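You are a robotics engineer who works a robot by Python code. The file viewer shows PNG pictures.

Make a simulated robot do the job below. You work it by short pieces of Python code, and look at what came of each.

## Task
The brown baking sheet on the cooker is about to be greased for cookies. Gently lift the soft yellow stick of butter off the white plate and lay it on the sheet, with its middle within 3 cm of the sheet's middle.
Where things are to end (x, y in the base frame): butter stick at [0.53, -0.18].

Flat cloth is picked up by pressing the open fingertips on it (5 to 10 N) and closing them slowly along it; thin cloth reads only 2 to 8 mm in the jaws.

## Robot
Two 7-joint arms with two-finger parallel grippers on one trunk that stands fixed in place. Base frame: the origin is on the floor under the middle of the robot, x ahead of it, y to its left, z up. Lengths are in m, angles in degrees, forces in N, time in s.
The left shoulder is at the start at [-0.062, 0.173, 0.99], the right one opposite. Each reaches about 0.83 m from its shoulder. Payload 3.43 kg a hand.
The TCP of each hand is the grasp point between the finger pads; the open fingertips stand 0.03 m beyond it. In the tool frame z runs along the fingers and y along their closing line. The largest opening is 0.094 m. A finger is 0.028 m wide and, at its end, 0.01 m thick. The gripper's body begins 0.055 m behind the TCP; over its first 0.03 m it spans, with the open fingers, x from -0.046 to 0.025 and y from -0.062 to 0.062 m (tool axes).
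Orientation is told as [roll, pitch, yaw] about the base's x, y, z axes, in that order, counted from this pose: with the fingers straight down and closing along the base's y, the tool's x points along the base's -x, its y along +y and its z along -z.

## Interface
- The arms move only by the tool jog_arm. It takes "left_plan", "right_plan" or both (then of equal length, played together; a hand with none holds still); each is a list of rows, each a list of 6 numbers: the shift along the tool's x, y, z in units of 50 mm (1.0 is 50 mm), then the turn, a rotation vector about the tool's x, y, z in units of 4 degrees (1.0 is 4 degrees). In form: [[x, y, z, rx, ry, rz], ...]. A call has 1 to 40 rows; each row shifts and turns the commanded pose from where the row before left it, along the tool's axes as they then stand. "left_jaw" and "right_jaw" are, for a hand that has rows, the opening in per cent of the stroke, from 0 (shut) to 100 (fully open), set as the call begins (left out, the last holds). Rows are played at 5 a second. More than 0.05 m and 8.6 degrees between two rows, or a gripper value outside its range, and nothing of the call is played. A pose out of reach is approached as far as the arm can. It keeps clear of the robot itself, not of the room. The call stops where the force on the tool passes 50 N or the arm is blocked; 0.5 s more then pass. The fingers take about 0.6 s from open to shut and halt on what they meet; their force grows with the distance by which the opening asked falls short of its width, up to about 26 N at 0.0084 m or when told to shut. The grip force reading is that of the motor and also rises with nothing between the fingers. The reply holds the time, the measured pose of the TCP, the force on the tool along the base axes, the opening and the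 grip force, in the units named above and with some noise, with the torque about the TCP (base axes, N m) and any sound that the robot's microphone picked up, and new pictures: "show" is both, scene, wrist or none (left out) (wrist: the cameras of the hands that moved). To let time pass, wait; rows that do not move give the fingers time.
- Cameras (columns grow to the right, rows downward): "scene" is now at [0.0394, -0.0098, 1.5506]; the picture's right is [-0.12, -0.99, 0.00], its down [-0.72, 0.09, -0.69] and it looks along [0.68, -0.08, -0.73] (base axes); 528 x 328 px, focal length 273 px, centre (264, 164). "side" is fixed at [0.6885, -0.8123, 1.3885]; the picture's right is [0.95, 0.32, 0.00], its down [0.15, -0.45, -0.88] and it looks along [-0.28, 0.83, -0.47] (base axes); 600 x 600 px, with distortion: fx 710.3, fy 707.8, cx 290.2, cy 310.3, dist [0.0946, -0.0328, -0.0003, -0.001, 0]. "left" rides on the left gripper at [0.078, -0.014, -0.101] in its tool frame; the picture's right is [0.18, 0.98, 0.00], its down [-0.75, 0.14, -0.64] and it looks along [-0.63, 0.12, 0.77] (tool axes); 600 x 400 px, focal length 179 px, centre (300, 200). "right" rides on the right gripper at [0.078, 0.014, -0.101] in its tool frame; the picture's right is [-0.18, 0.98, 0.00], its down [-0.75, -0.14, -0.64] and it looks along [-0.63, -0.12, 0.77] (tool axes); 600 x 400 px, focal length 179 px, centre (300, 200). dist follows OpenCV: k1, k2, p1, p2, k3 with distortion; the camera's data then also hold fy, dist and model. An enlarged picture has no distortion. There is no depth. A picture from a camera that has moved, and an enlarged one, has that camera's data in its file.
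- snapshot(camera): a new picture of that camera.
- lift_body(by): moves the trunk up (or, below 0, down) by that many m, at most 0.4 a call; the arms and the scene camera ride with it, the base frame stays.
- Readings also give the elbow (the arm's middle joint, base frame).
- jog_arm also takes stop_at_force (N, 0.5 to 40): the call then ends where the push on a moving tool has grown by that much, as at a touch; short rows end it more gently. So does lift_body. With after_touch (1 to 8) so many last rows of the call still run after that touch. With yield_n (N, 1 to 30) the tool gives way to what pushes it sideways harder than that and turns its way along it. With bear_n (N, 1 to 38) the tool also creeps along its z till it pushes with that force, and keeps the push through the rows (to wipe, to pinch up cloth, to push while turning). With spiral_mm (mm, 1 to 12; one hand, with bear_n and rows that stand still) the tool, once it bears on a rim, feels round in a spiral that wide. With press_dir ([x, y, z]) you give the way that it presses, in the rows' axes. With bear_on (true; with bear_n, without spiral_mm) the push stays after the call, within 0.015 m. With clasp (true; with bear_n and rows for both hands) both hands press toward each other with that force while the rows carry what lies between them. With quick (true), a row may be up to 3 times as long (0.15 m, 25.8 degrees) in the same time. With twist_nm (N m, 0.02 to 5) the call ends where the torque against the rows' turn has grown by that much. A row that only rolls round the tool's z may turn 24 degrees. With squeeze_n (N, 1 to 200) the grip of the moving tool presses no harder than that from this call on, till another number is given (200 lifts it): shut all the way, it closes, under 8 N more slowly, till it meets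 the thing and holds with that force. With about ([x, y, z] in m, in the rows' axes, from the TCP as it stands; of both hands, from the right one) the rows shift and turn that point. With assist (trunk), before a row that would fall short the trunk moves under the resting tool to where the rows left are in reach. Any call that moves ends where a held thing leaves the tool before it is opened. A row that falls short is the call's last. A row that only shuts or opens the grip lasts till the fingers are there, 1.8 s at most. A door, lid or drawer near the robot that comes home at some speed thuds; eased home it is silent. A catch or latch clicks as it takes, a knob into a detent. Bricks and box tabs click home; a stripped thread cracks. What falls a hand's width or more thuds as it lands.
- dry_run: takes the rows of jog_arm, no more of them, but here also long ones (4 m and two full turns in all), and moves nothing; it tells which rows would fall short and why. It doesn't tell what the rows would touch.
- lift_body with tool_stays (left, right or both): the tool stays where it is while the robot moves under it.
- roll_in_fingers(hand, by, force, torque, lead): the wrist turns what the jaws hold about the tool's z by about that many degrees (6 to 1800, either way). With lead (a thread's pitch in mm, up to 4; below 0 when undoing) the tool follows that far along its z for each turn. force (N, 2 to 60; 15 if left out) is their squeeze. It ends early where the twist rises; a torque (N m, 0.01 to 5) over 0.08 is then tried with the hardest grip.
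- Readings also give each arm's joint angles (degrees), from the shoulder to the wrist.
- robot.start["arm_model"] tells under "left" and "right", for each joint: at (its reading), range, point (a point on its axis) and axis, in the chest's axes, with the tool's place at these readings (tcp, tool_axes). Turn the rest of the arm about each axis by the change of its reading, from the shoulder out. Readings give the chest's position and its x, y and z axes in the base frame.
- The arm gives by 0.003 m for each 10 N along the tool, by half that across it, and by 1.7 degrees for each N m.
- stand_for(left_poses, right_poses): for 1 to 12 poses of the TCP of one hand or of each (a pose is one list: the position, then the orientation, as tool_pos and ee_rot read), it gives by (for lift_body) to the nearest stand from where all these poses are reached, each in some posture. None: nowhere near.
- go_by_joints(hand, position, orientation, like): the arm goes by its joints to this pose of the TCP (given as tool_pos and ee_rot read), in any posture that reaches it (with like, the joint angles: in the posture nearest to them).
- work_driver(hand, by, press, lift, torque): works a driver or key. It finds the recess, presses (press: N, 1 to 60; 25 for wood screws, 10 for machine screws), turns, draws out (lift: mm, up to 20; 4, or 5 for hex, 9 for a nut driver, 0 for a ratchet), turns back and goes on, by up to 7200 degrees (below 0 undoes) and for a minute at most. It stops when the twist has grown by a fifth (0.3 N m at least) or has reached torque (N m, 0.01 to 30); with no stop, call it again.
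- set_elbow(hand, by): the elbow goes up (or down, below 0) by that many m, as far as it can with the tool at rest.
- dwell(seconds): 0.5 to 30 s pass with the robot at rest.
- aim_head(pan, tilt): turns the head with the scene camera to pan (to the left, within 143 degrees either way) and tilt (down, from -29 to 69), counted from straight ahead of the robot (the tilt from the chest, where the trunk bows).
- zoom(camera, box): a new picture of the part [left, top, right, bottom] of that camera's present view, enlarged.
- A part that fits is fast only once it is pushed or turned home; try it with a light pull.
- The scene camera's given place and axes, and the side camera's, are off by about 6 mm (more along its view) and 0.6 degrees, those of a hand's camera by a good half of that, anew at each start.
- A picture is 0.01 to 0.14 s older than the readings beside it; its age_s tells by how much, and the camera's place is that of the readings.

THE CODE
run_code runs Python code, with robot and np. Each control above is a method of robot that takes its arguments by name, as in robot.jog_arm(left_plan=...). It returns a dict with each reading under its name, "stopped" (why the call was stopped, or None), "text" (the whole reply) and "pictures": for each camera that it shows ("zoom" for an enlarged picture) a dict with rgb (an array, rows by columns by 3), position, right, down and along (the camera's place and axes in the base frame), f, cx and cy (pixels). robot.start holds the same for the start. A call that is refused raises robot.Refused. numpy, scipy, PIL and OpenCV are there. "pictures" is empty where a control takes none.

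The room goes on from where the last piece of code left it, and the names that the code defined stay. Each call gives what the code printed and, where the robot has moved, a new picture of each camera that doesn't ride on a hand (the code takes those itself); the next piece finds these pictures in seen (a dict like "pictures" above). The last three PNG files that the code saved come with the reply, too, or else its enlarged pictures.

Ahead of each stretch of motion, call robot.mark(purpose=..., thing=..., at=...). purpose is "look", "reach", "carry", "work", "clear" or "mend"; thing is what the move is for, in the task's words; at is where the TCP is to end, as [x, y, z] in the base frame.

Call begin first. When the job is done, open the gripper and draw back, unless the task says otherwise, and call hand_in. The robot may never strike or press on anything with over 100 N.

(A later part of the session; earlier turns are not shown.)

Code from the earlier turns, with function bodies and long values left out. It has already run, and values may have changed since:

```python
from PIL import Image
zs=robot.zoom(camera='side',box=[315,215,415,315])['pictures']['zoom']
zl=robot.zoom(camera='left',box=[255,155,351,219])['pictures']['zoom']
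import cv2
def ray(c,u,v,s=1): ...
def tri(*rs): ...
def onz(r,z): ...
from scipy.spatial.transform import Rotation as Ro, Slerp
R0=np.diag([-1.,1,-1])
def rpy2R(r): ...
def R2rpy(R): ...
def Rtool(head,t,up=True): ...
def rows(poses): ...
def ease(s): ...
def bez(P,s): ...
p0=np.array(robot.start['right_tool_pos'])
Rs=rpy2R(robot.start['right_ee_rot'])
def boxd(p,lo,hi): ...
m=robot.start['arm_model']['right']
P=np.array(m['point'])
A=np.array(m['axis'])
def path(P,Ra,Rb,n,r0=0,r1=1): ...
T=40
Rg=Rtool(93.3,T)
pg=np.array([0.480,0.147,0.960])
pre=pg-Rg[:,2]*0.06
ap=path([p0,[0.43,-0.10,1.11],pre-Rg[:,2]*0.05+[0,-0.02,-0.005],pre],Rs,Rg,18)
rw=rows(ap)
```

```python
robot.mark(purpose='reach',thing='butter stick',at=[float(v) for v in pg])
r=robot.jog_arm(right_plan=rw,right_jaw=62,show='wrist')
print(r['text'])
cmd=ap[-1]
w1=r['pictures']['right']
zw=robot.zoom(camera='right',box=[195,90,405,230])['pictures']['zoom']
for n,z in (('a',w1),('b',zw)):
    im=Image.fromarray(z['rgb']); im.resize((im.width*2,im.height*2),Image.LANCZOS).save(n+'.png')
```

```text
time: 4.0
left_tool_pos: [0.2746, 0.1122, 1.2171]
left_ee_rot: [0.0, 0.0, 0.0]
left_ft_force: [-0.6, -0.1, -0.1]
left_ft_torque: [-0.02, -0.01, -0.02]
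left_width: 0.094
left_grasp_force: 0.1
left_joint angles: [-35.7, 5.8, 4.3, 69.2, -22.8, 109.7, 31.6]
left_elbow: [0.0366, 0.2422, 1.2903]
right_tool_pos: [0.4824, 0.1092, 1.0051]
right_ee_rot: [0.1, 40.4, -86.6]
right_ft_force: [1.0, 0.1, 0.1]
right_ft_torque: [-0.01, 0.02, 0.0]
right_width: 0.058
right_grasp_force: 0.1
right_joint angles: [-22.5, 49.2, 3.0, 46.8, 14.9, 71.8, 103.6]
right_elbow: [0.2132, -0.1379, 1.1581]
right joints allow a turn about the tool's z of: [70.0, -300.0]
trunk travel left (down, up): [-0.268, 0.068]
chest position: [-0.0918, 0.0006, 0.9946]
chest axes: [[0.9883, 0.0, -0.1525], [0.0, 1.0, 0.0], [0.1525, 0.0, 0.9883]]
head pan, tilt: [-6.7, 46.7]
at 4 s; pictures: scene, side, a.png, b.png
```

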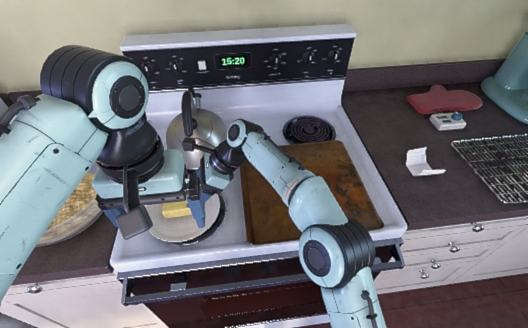

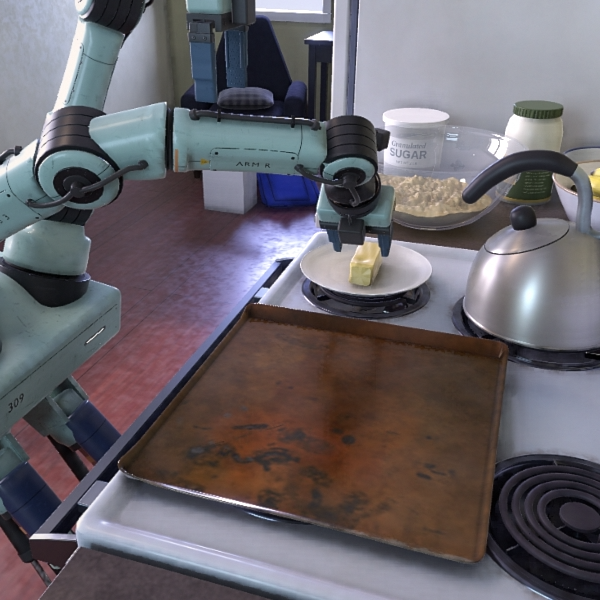

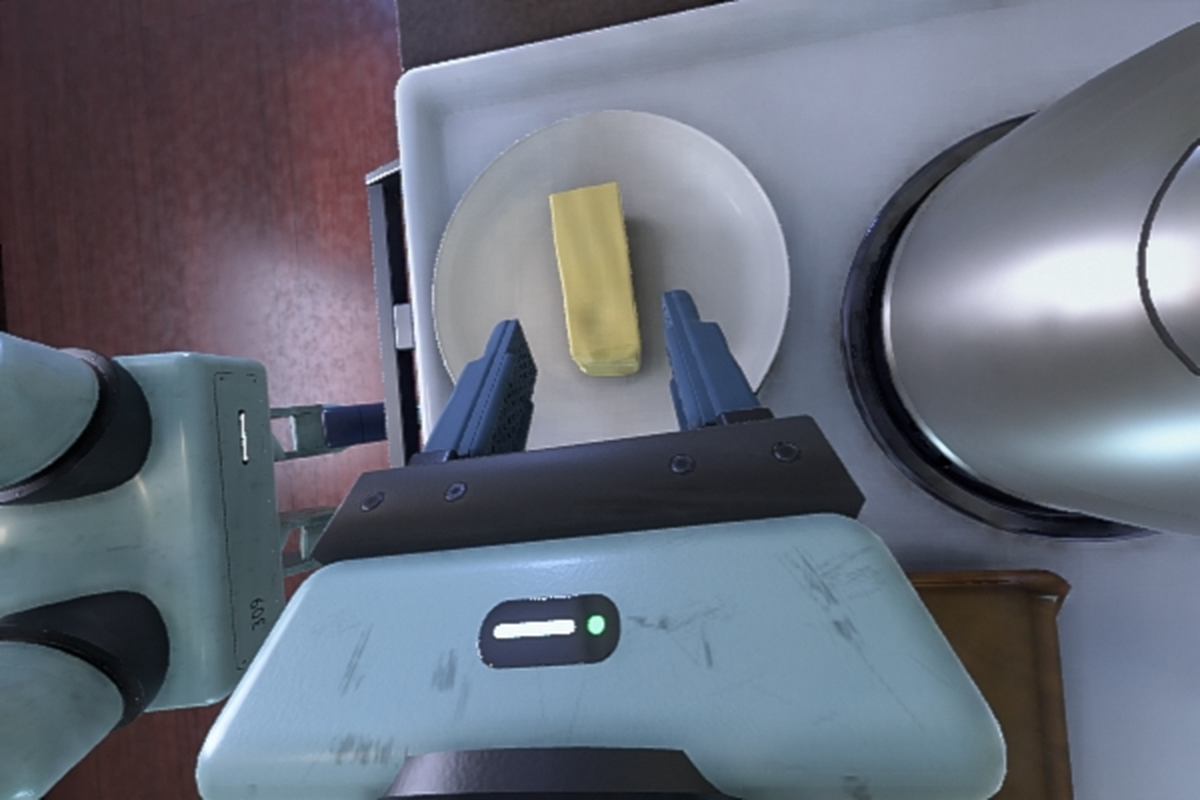

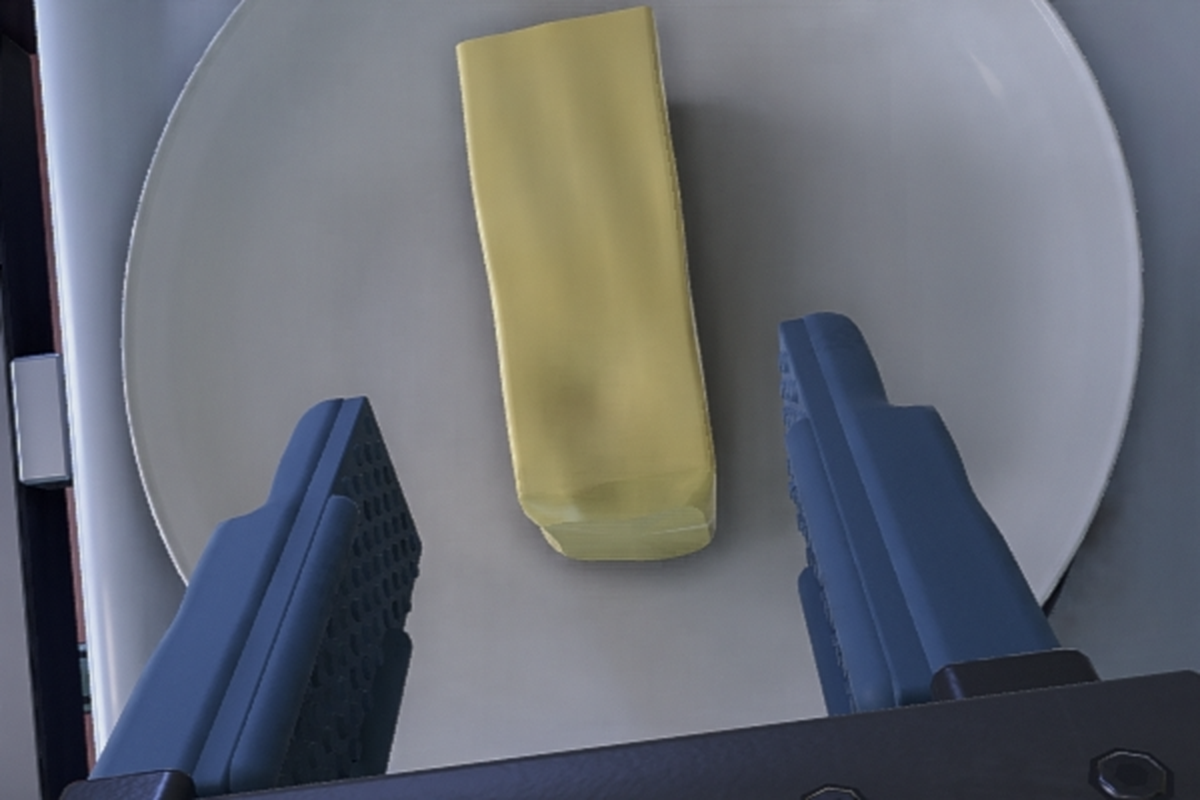

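```python
print(tri(ray(zs,553,319,2),ray(zl,827,463,2),ray(zw,457,43,2)))
print(tri(ray(zs,812,351,2),ray(zl,797,589,2),ray(zw,650,6,2)))
print(tri(ray(zl,827,463,2),ray(zw,457,43,2)),tri(ray(zl,797,589,2),ray(zw,650,6,2)))
L=np.array([onz(ray(zw,*p,2),0.955) for p in [(456,45),(471,190),(494,320),(518,495)]])
Rr=np.array([onz(ray(zw,*p,2),0.955) for p in [(652,8),(675,160),(692,295),(716,470)]])
print(L,Rr,(L+Rr)/2,Rr[:,0]-L[:,0])
print('end',onz(ray(zw,625,512,2),0.952),onz(ray(zw,635,560,2),0.926))
# finger tips as a check on the camera
pm=np.array(r['right_tool_pos']);Rm=rpy2R(r['right_ee_rot'])
for uv in [(365,397),(780,322),(421,548)]:
    p,d=ray(zw,*uv,2);p=Rm.T@(p-pm);d=Rm.T@d
    print(p+d*(0.03-p[2])/d[2])
zs3=robot.zoom(camera='side',box=[310,200,420,310])['pictures']['zoom']
def proj(c,X):
    v=np.array(X)-c['position'];return np.array([c['cx']+c['f']*(v@c['right'])/(v@c['along']),c['cy']+c['f']*(v@c['down'])/(v@c['along'])])
im=cv2.resize(zs3['rgb'],None,fx=2,fy=2)
for sy in (-1,1):
    for sx in (-1,1):
        u=proj(zs3,pm+Rm@[0.012*sx,0.029*sy,0.03])*2;cv2.circle(im,(int(u[0]),int(u[1])),4,(255,0,0),-1)
Image.fromarray(im).save('a.png')
```

```text
(array([0.4597, 0.2049, 0.9577]), [0.0007, 0.0031, 0.0035])
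(array([0.4937, 0.207 , 0.9569]), [0.0007, 0.0027, 0.003])
(array([0.4592, 0.2044, 0.9591]), [0.0033, 0.0033]) (array([0.4928, 0.2063, 0.9589]), [0.0027, 0.0027])
[[0.4587 0.2102 0.955 ]
 [0.4593 0.1841 0.955 ]
 [0.4615 0.1606 0.955 ]
 [0.4632 0.1292 0.955 ]] [[0.4939 0.2113 0.955 ]
 [0.4956 0.1844 0.955 ]
 [0.4966 0.1607 0.955 ]
 [0.4982 0.1301 0.955 ]] [[0.4763 0.2108 0.955 ]
 [0.4774 0.1843 0.955 ]
 [0.479  0.1607 0.955 ]
 [0.4807 0.1297 0.955 ]] [0.0352 0.0364 0.0351 0.035 ]
end [0.4816 0.1248 0.952 ] [0.4806 0.118  0.926 ]
[ 0.0169 -0.0309  0.03  ]
[0.0172 0.0277 0.03  ]
[-0.0098 -0.0309  0.03  ]
at 4 s; pictures: a.png
```

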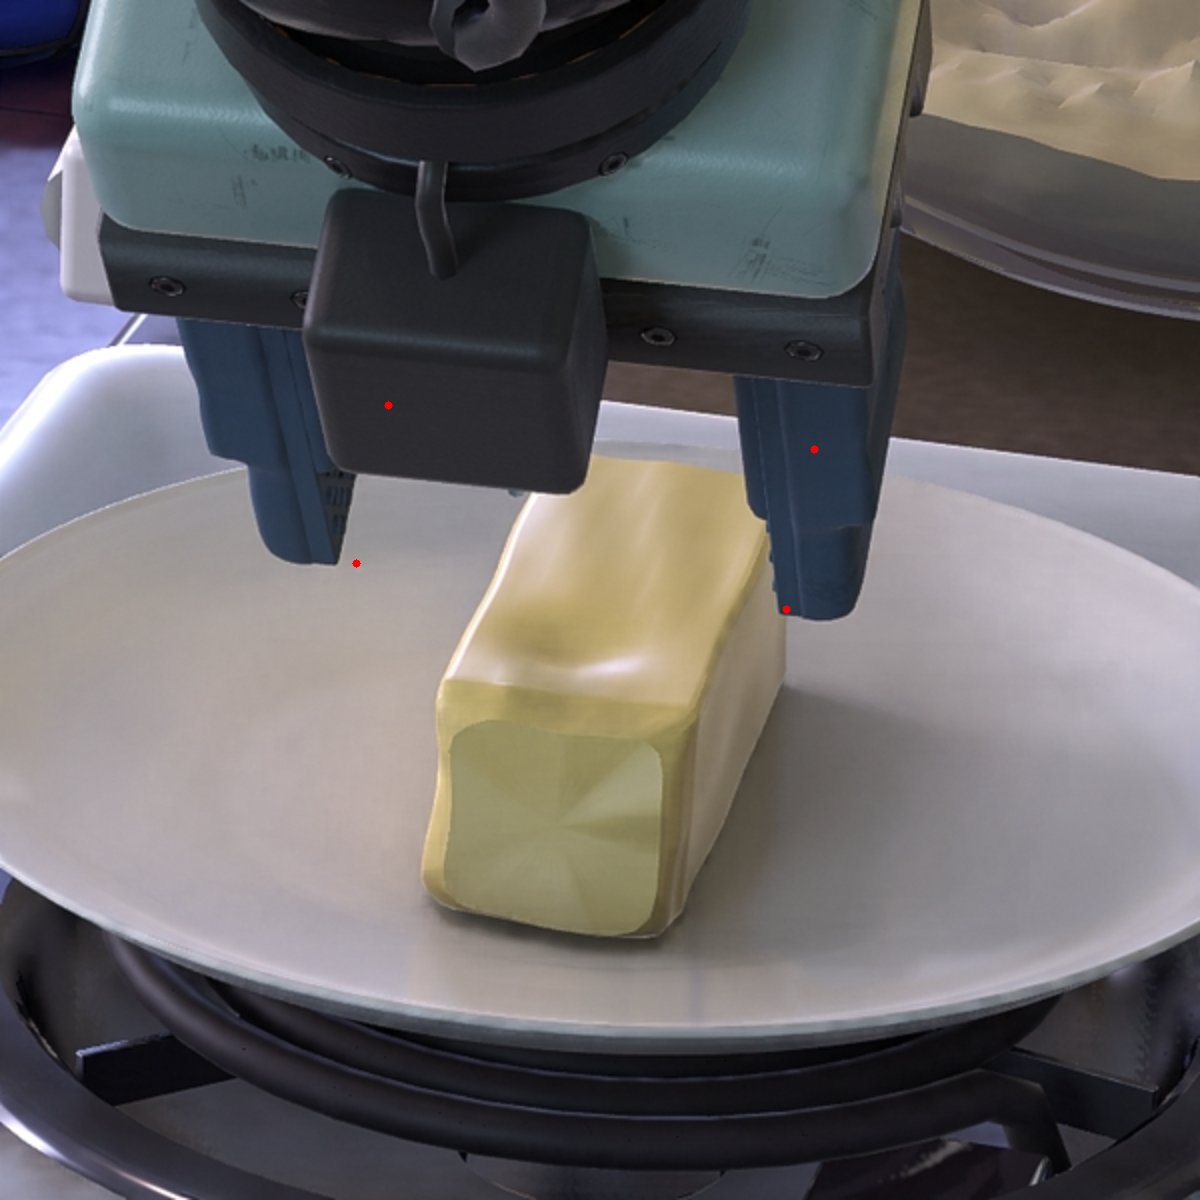

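```python
pg=np.array([0.481,0.149,0.9612])
ps=path([cmd[0],pg],cmd[1],Rg,6)
robot.mark(purpose='reach',thing='butter stick',at=[float(v) for v in pg])
r=robot.jog_arm(right_plan=rows(ps),stop_at_force=5,show='wrist')
cmd=ps[-1]
def rep(r): print(r['stopped'],'\n'.join(l for l in r['text'].split('\n') if not l.startswith(('left','chest','head','trunk'))))
rep(r)
def save(*zz):
    for n,z in zip('abc',zz):
        im=Image.fromarray(z['rgb']); im.resize((im.width*2,im.height*2),Image.LANCZOS).save(n+'.png')
zw2=robot.zoom(camera='right',box=[180,90,420,250])['pictures']['zoom']
zs4=robot.zoom(camera='side',box=[310,200,420,310])['pictures']['zoom']
save(zw2,zs4)
```

```text
None time: 7.0
right_tool_pos: [0.4815, 0.1475, 0.961]
right_ee_rot: [0.1, 40.4, -86.5]
right_ft_force: [0.5, -0.4, -0.1]
right_ft_torque: [0.01, 0.01, 0.01]
right_width: 0.058
right_grasp_force: 0.0
right_joint angles: [-24.2, 54.5, 3.0, 47.3, 15.0, 65.8, 103.5]
right_elbow: [0.2205, -0.1174, 1.1369]
right joints allow a turn about the tool's z of: [70.0, -300.0]
at 7 s; pictures: scene, side, a.png, b.png
```

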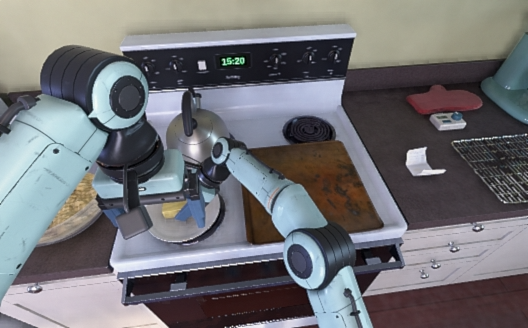

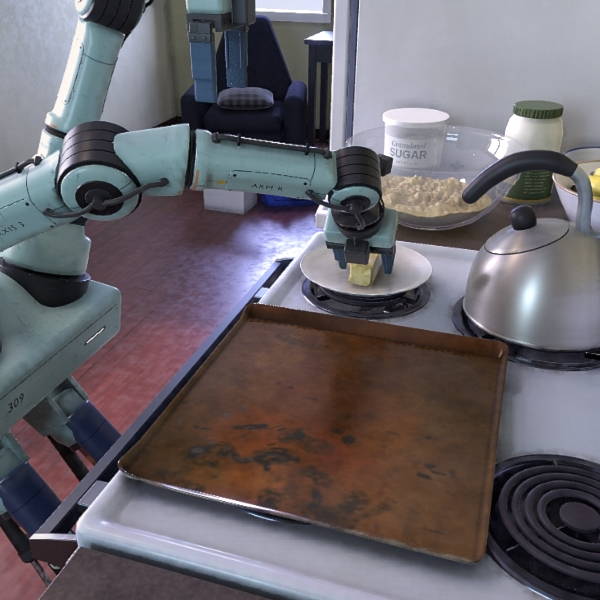

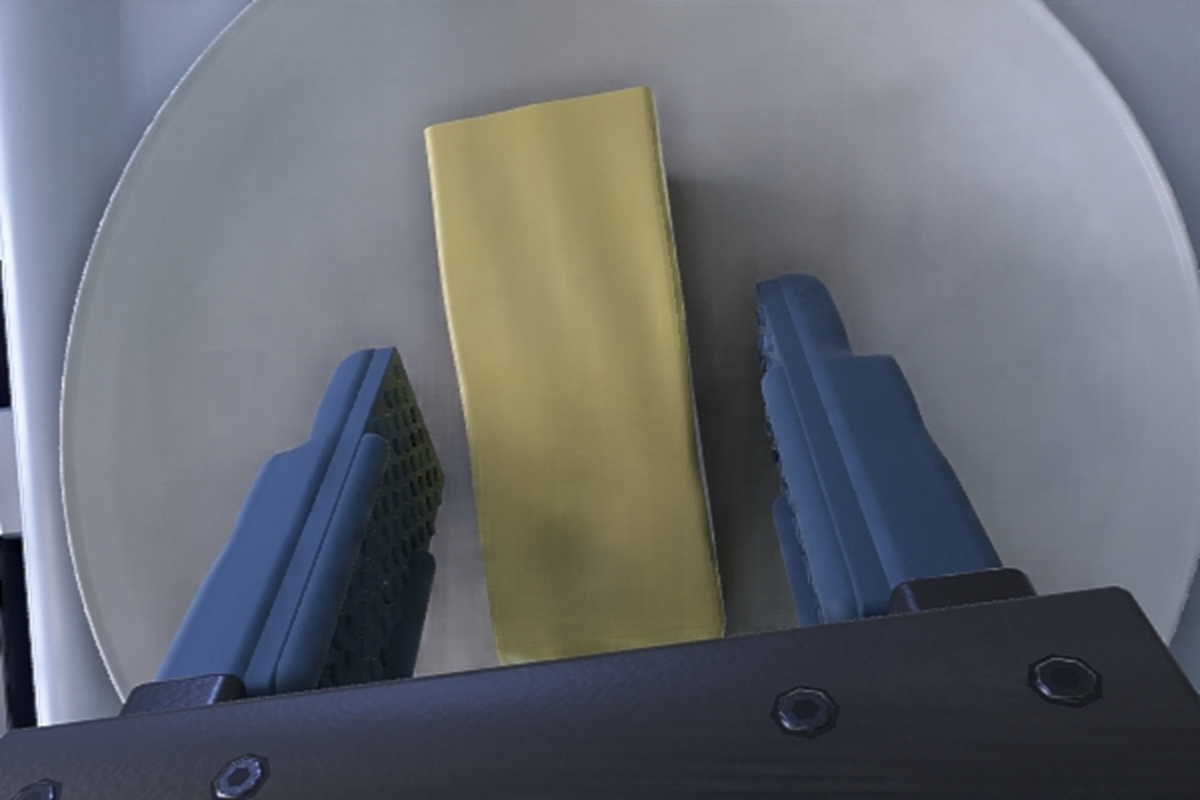

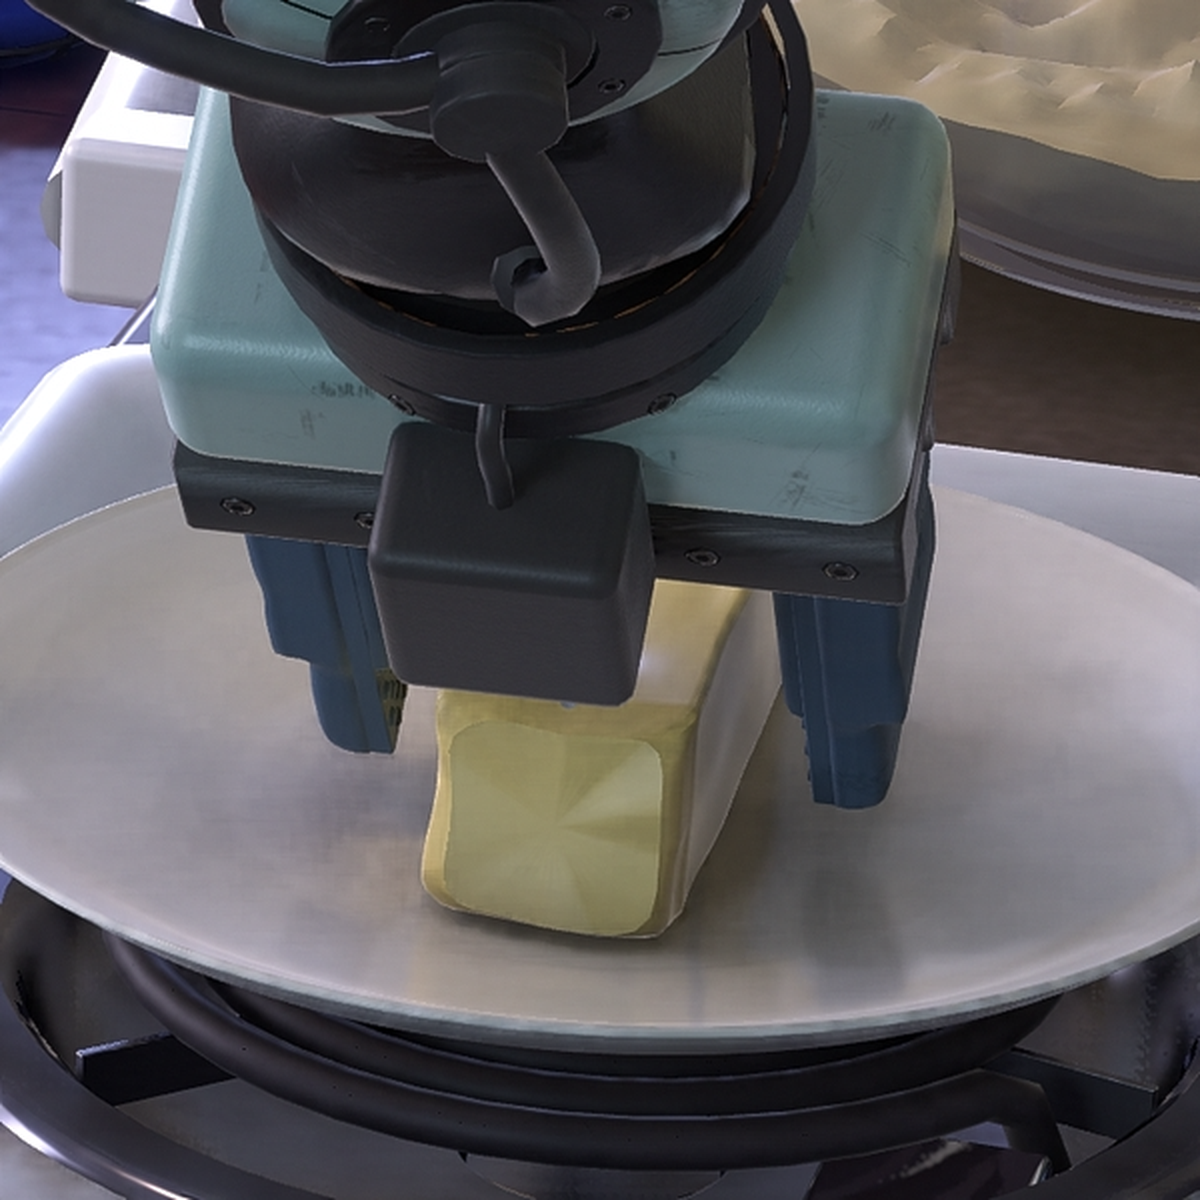

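```python
r=robot.jog_arm(right_plan=[[0]*6],right_jaw=0,squeeze_n=3.5,show='wrist')
rep(r)
zw3=robot.zoom(camera='right',box=[180,90,420,250])['pictures']['zoom']
zs5=robot.zoom(camera='side',box=[310,200,420,310])['pictures']['zoom']
save(zw3,zs5)
```

```text
None time: 8.8
right_tool_pos: [0.4813, 0.1475, 0.9615]
right_ee_rot: [0.1, 40.4, -86.5]
right_ft_force: [0.2, 0.2, 0.7]
right_mean force: [-0.02, -0.14, 0.24]
right_ft_torque: [0.0, -0.02, 0.01]
right_width: 0.0368
right_grasp_force: 1.9
right_joint angles: [-24.2, 54.5, 3.0, 47.3, 15.0, 65.8, 103.5]
right_elbow: [0.2205, -0.1174, 1.1369]
right joints allow a turn about the tool's z of: [70.0, -300.0]
at 9 s; pictures: scene, side, a.png, b.png
```

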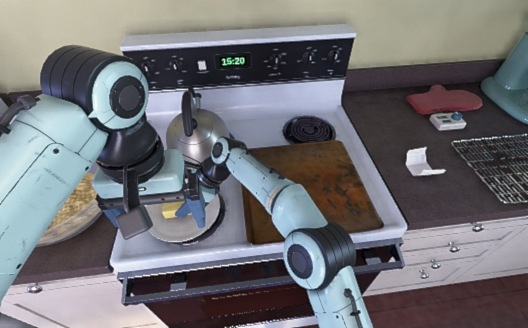

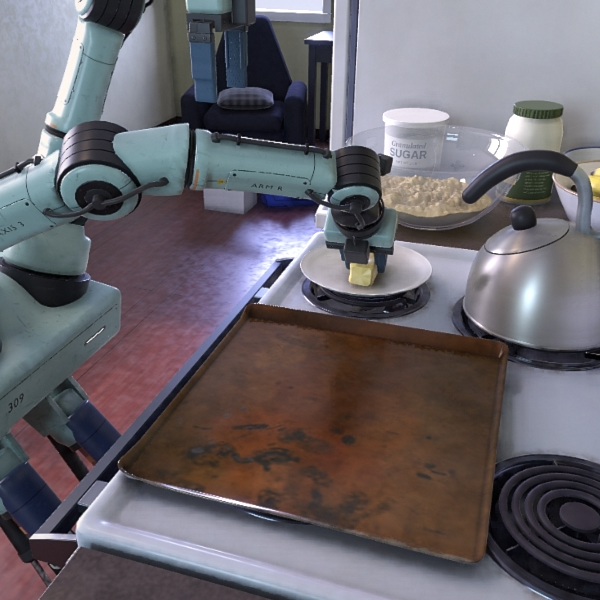

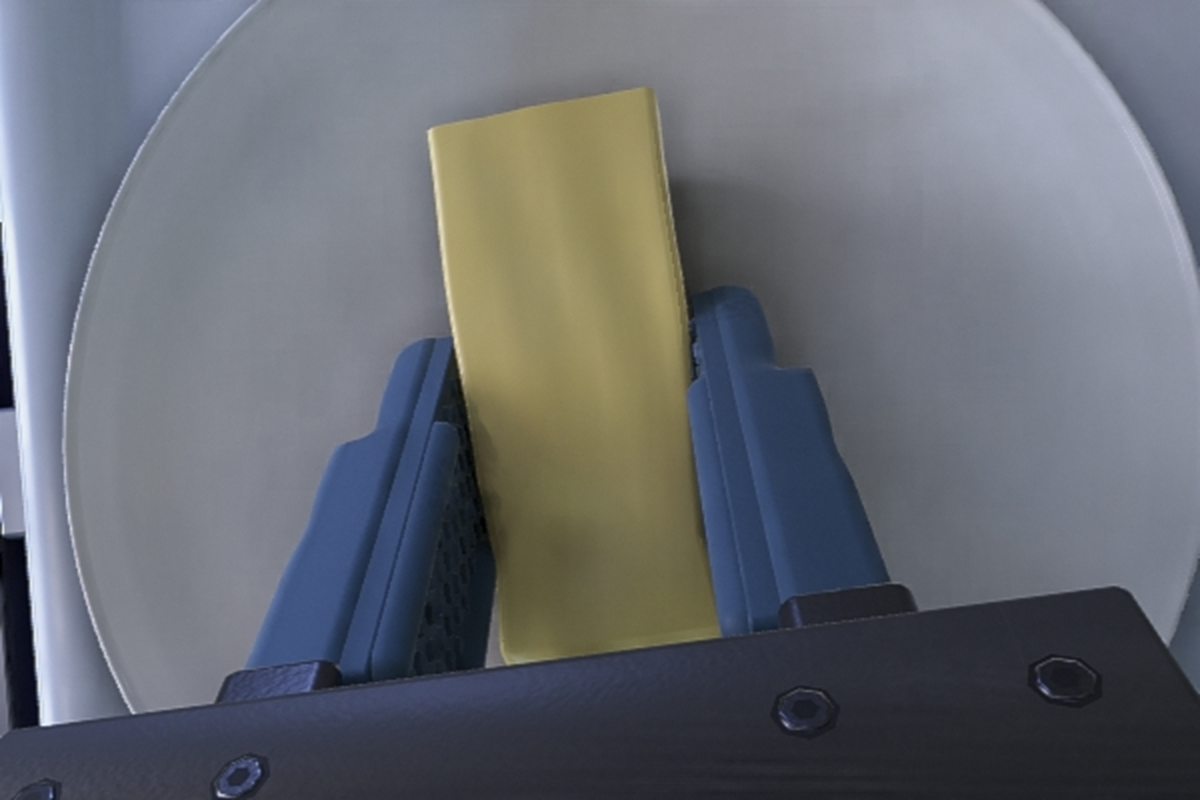

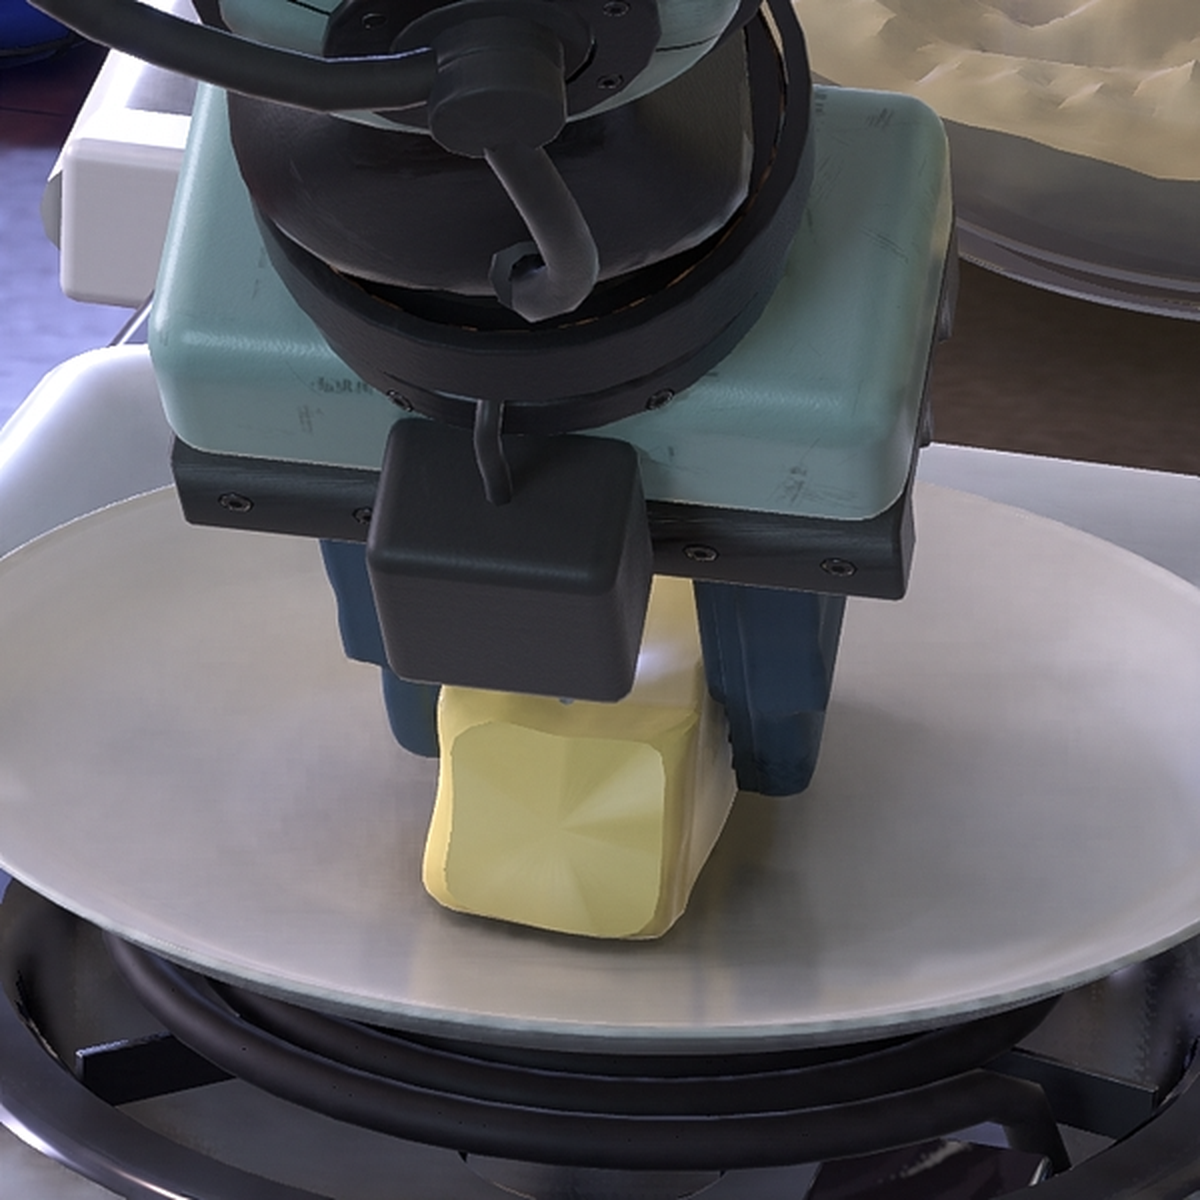

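```python
Rp=Rtool(73,T)
h=np.array([np.cos(np.radians(73)),np.sin(np.radians(73)),0])
pp=np.array([0.529,-0.182,0.958])-h*0.0125
r=robot.dwell(seconds=0.5);rep(r)
if r['right_grasp_force']>2.8:
    robot.mark(purpose='carry',thing='butter stick',at=[float(v) for v in pp])
    ps=path([cmd[0],cmd[0]+[0,0,0.035],cmd[0]+[0,-0.012,0.048]],Rg,Rg,7)
    r=robot.jog_arm(right_plan=rows(ps),show='wrist');cmd=ps[-1];rep(r)
zw4=robot.zoom(camera='right',box=[180,90,420,250])['pictures']['zoom']
zs6=robot.zoom(camera='side',box=[310,190,420,300])['pictures']['zoom']
save(zw4,zs6)
```

```text
None time: 9.3
right_tool_pos: [0.4812, 0.1475, 0.9615]
right_ee_rot: [0.1, 40.4, -86.5]
right_ft_force: [-0.9, -1.2, 0.4]
right_mean force: [-0.37, -0.22, 0.95]
right_ft_torque: [-0.02, -0.01, -0.01]
right_width: 0.0368
right_grasp_force: 2.2
right_joint angles: [-24.2, 54.5, 3.0, 47.3, 15.0, 65.8, 103.5]
right_elbow: [0.2205, -0.1174, 1.1369]
at 9 s; pictures: scene, side, a.png, b.png
```

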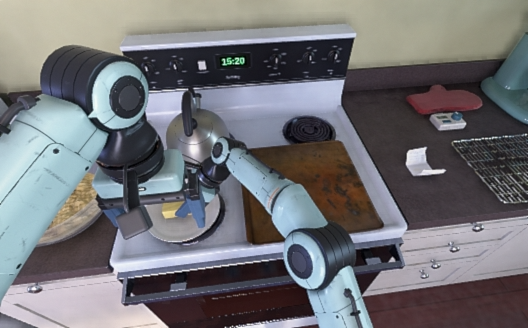

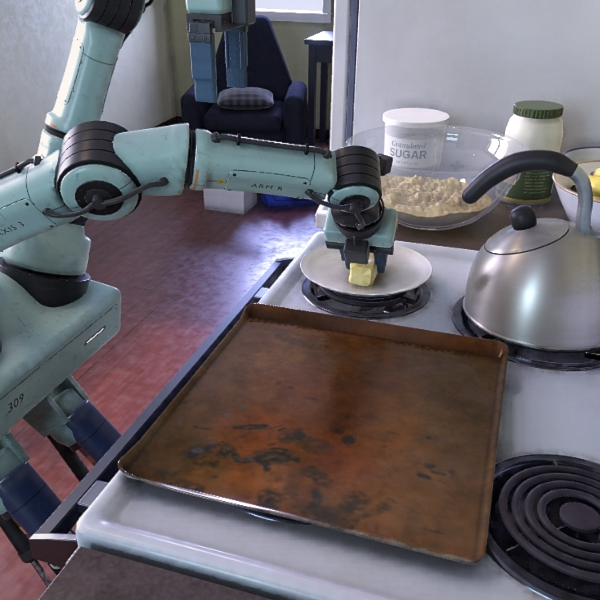

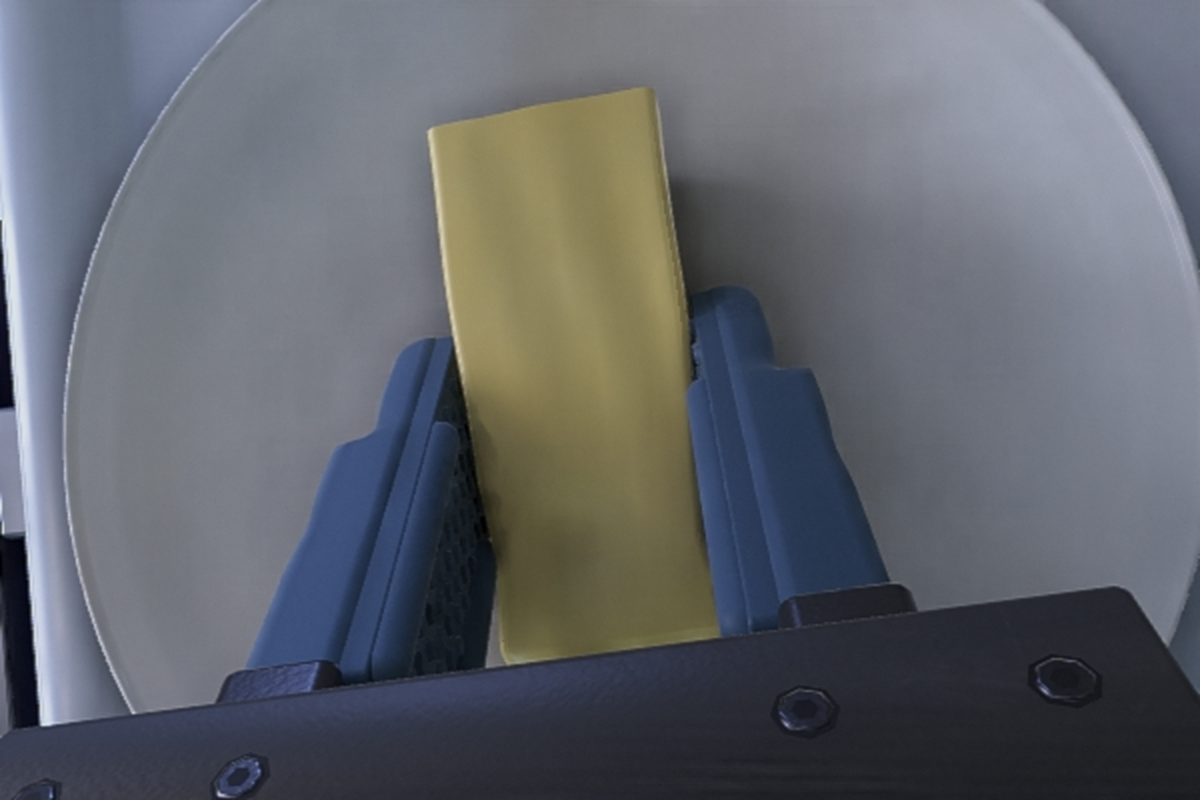

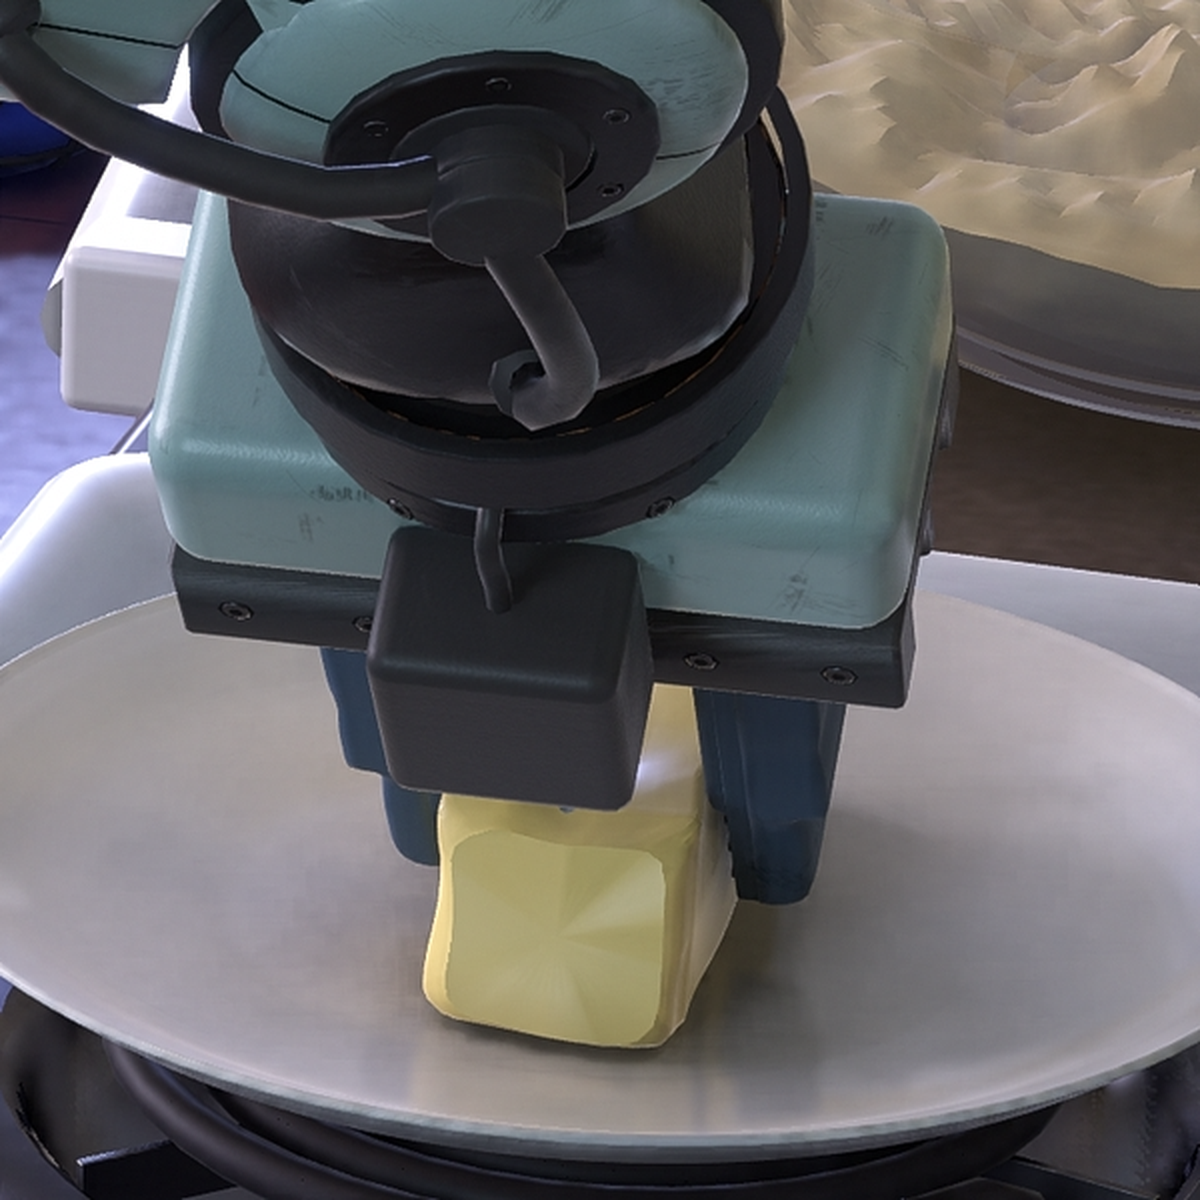

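```python
robot.mark(purpose='carry',thing='butter stick',at=[float(v) for v in pp])
ps=path([cmd[0],cmd[0]+[0,0,0.035],cmd[0]+[0,-0.012,0.045]],Rg,Rg,7)
r=robot.jog_arm(right_plan=rows(ps),squeeze_n=4.5,show='wrist');cmd=ps[-1];rep(r)
zw4=robot.zoom(camera='right',box=[180,90,420,250])['pictures']['zoom']
zs6=robot.zoom(camera='side',box=[310,190,420,300])['pictures']['zoom']
save(zw4,zs6)
```

```text
None time: 11.1
right_tool_pos: [0.4801, 0.1362, 1.0068]
right_ee_rot: [0.1, 40.3, -86.5]
right_ft_force: [0.2, 0.0, -1.0]
right_ft_torque: [-0.02, -0.03, -0.01]
right_width: 0.0352
right_grasp_force: 4.7
right_joint angles: [-25.2, 52.8, 2.5, 41.8, 14.6, 72.6, 106.2]
right_elbow: [0.2172, -0.1155, 1.1502]
right joints allow a turn about the tool's z of: [70.0, -300.0]
at 11 s; pictures: scene, side, a.png, b.png
```

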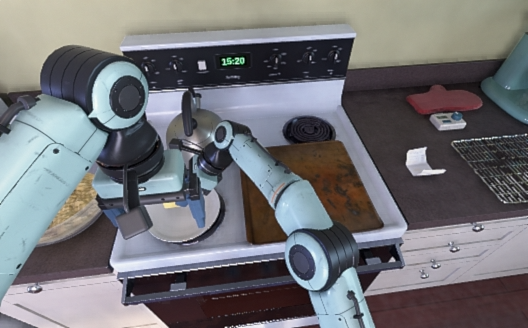

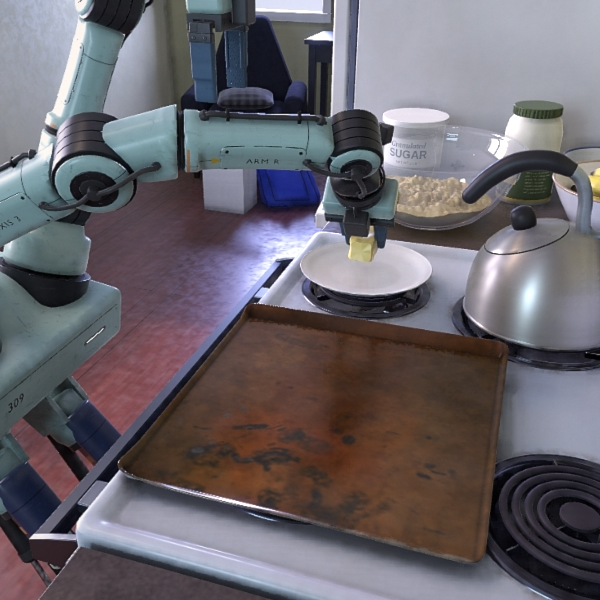

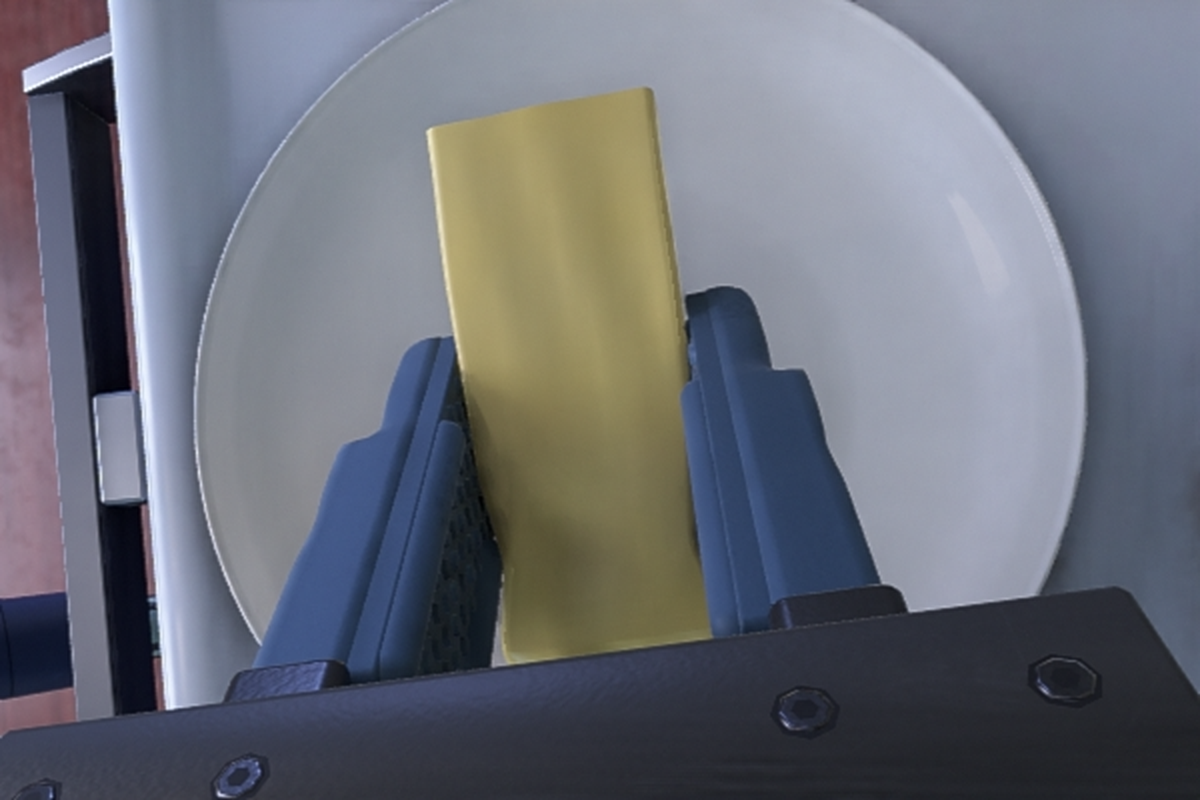

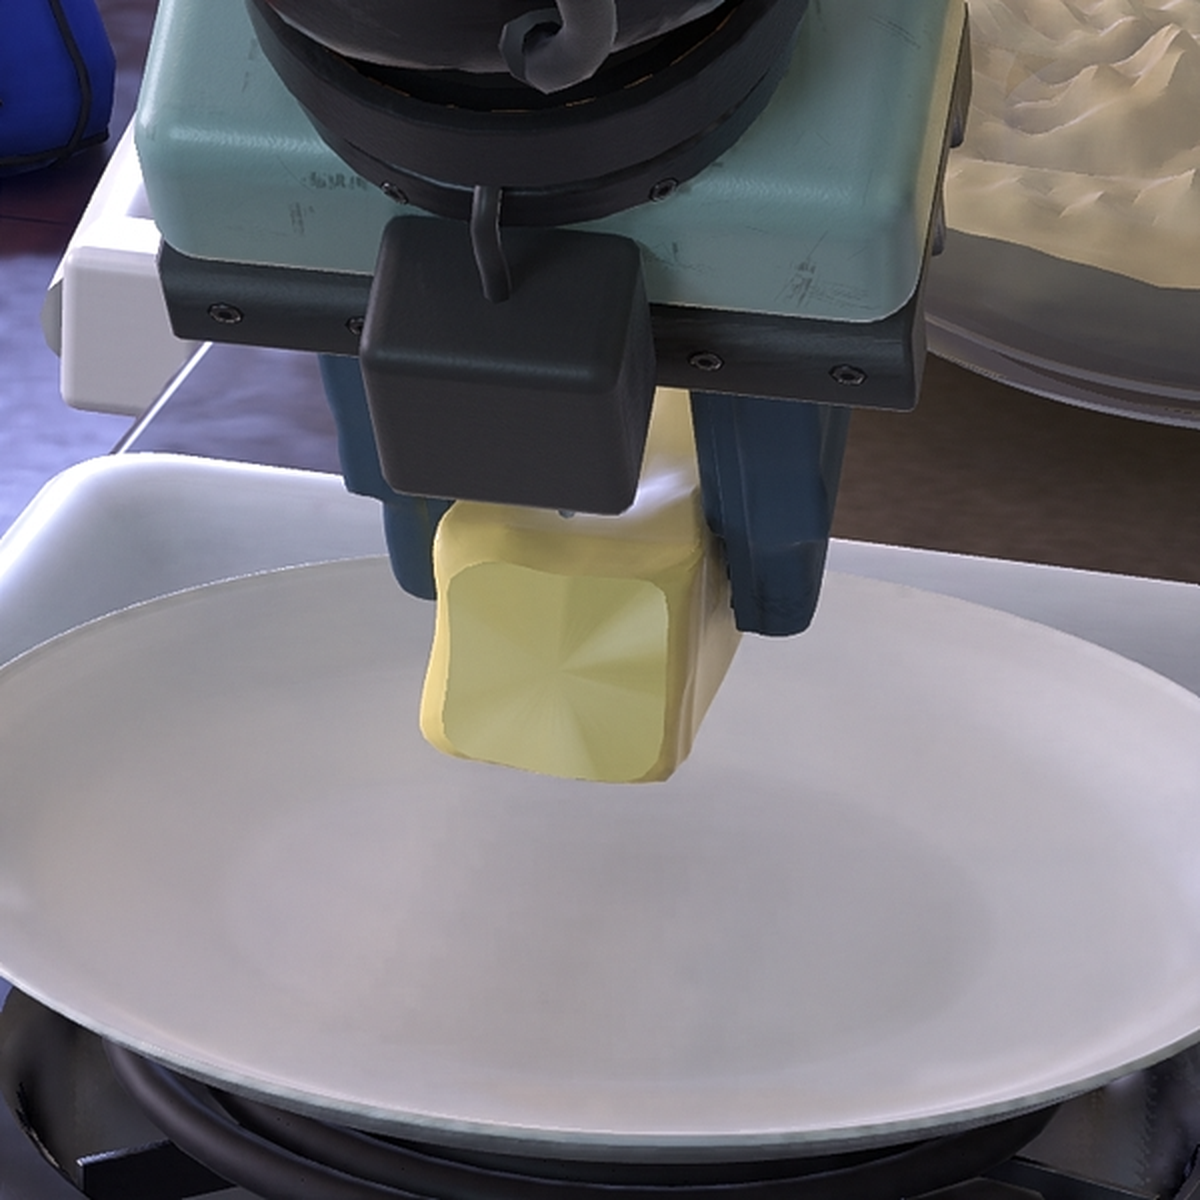

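```python
above=pp+[0,0,0.011]
ps=path([cmd[0],[0.487,0.03,1.02],above+[-0.003,0.02,0.05],above],Rg,Rp,16)
d=robot.dry_run(right_plan=rows(ps))['text'];print(d)
if d.startswith('every'):
    r=robot.jog_arm(right_plan=rows(ps),show='wrist');cmd=ps[-1];rep(r)
    w5=r['pictures']['right']
    zs7=robot.zoom(camera='side',box=[250,320,410,480])['pictures']['zoom']
    zc7=robot.zoom(camera='scene',box=[260,155,356,215])['pictures']['zoom']
    save(w5,zs7,zc7)
```

```text
every row is in reach
None time: 14.8
right_tool_pos: [0.5266, -0.1945, 0.9687]
right_ee_rot: [0.2, 39.8, -106.8]
right_ft_force: [-1.0, 0.3, -0.5]
right_ft_torque: [-0.02, -0.01, 0.01]
right_width: 0.0352
right_grasp_force: 4.6
right_joint angles: [6.1, 38.4, -1.6, 53.7, 23.2, 73.2, 89.3]
right_elbow: [0.1921, -0.2742, 1.1613]
right joints allow a turn about the tool's z of: [90.0, -290.0]
at 15 s; pictures: scene, side, a.png, b.png, c.png
```

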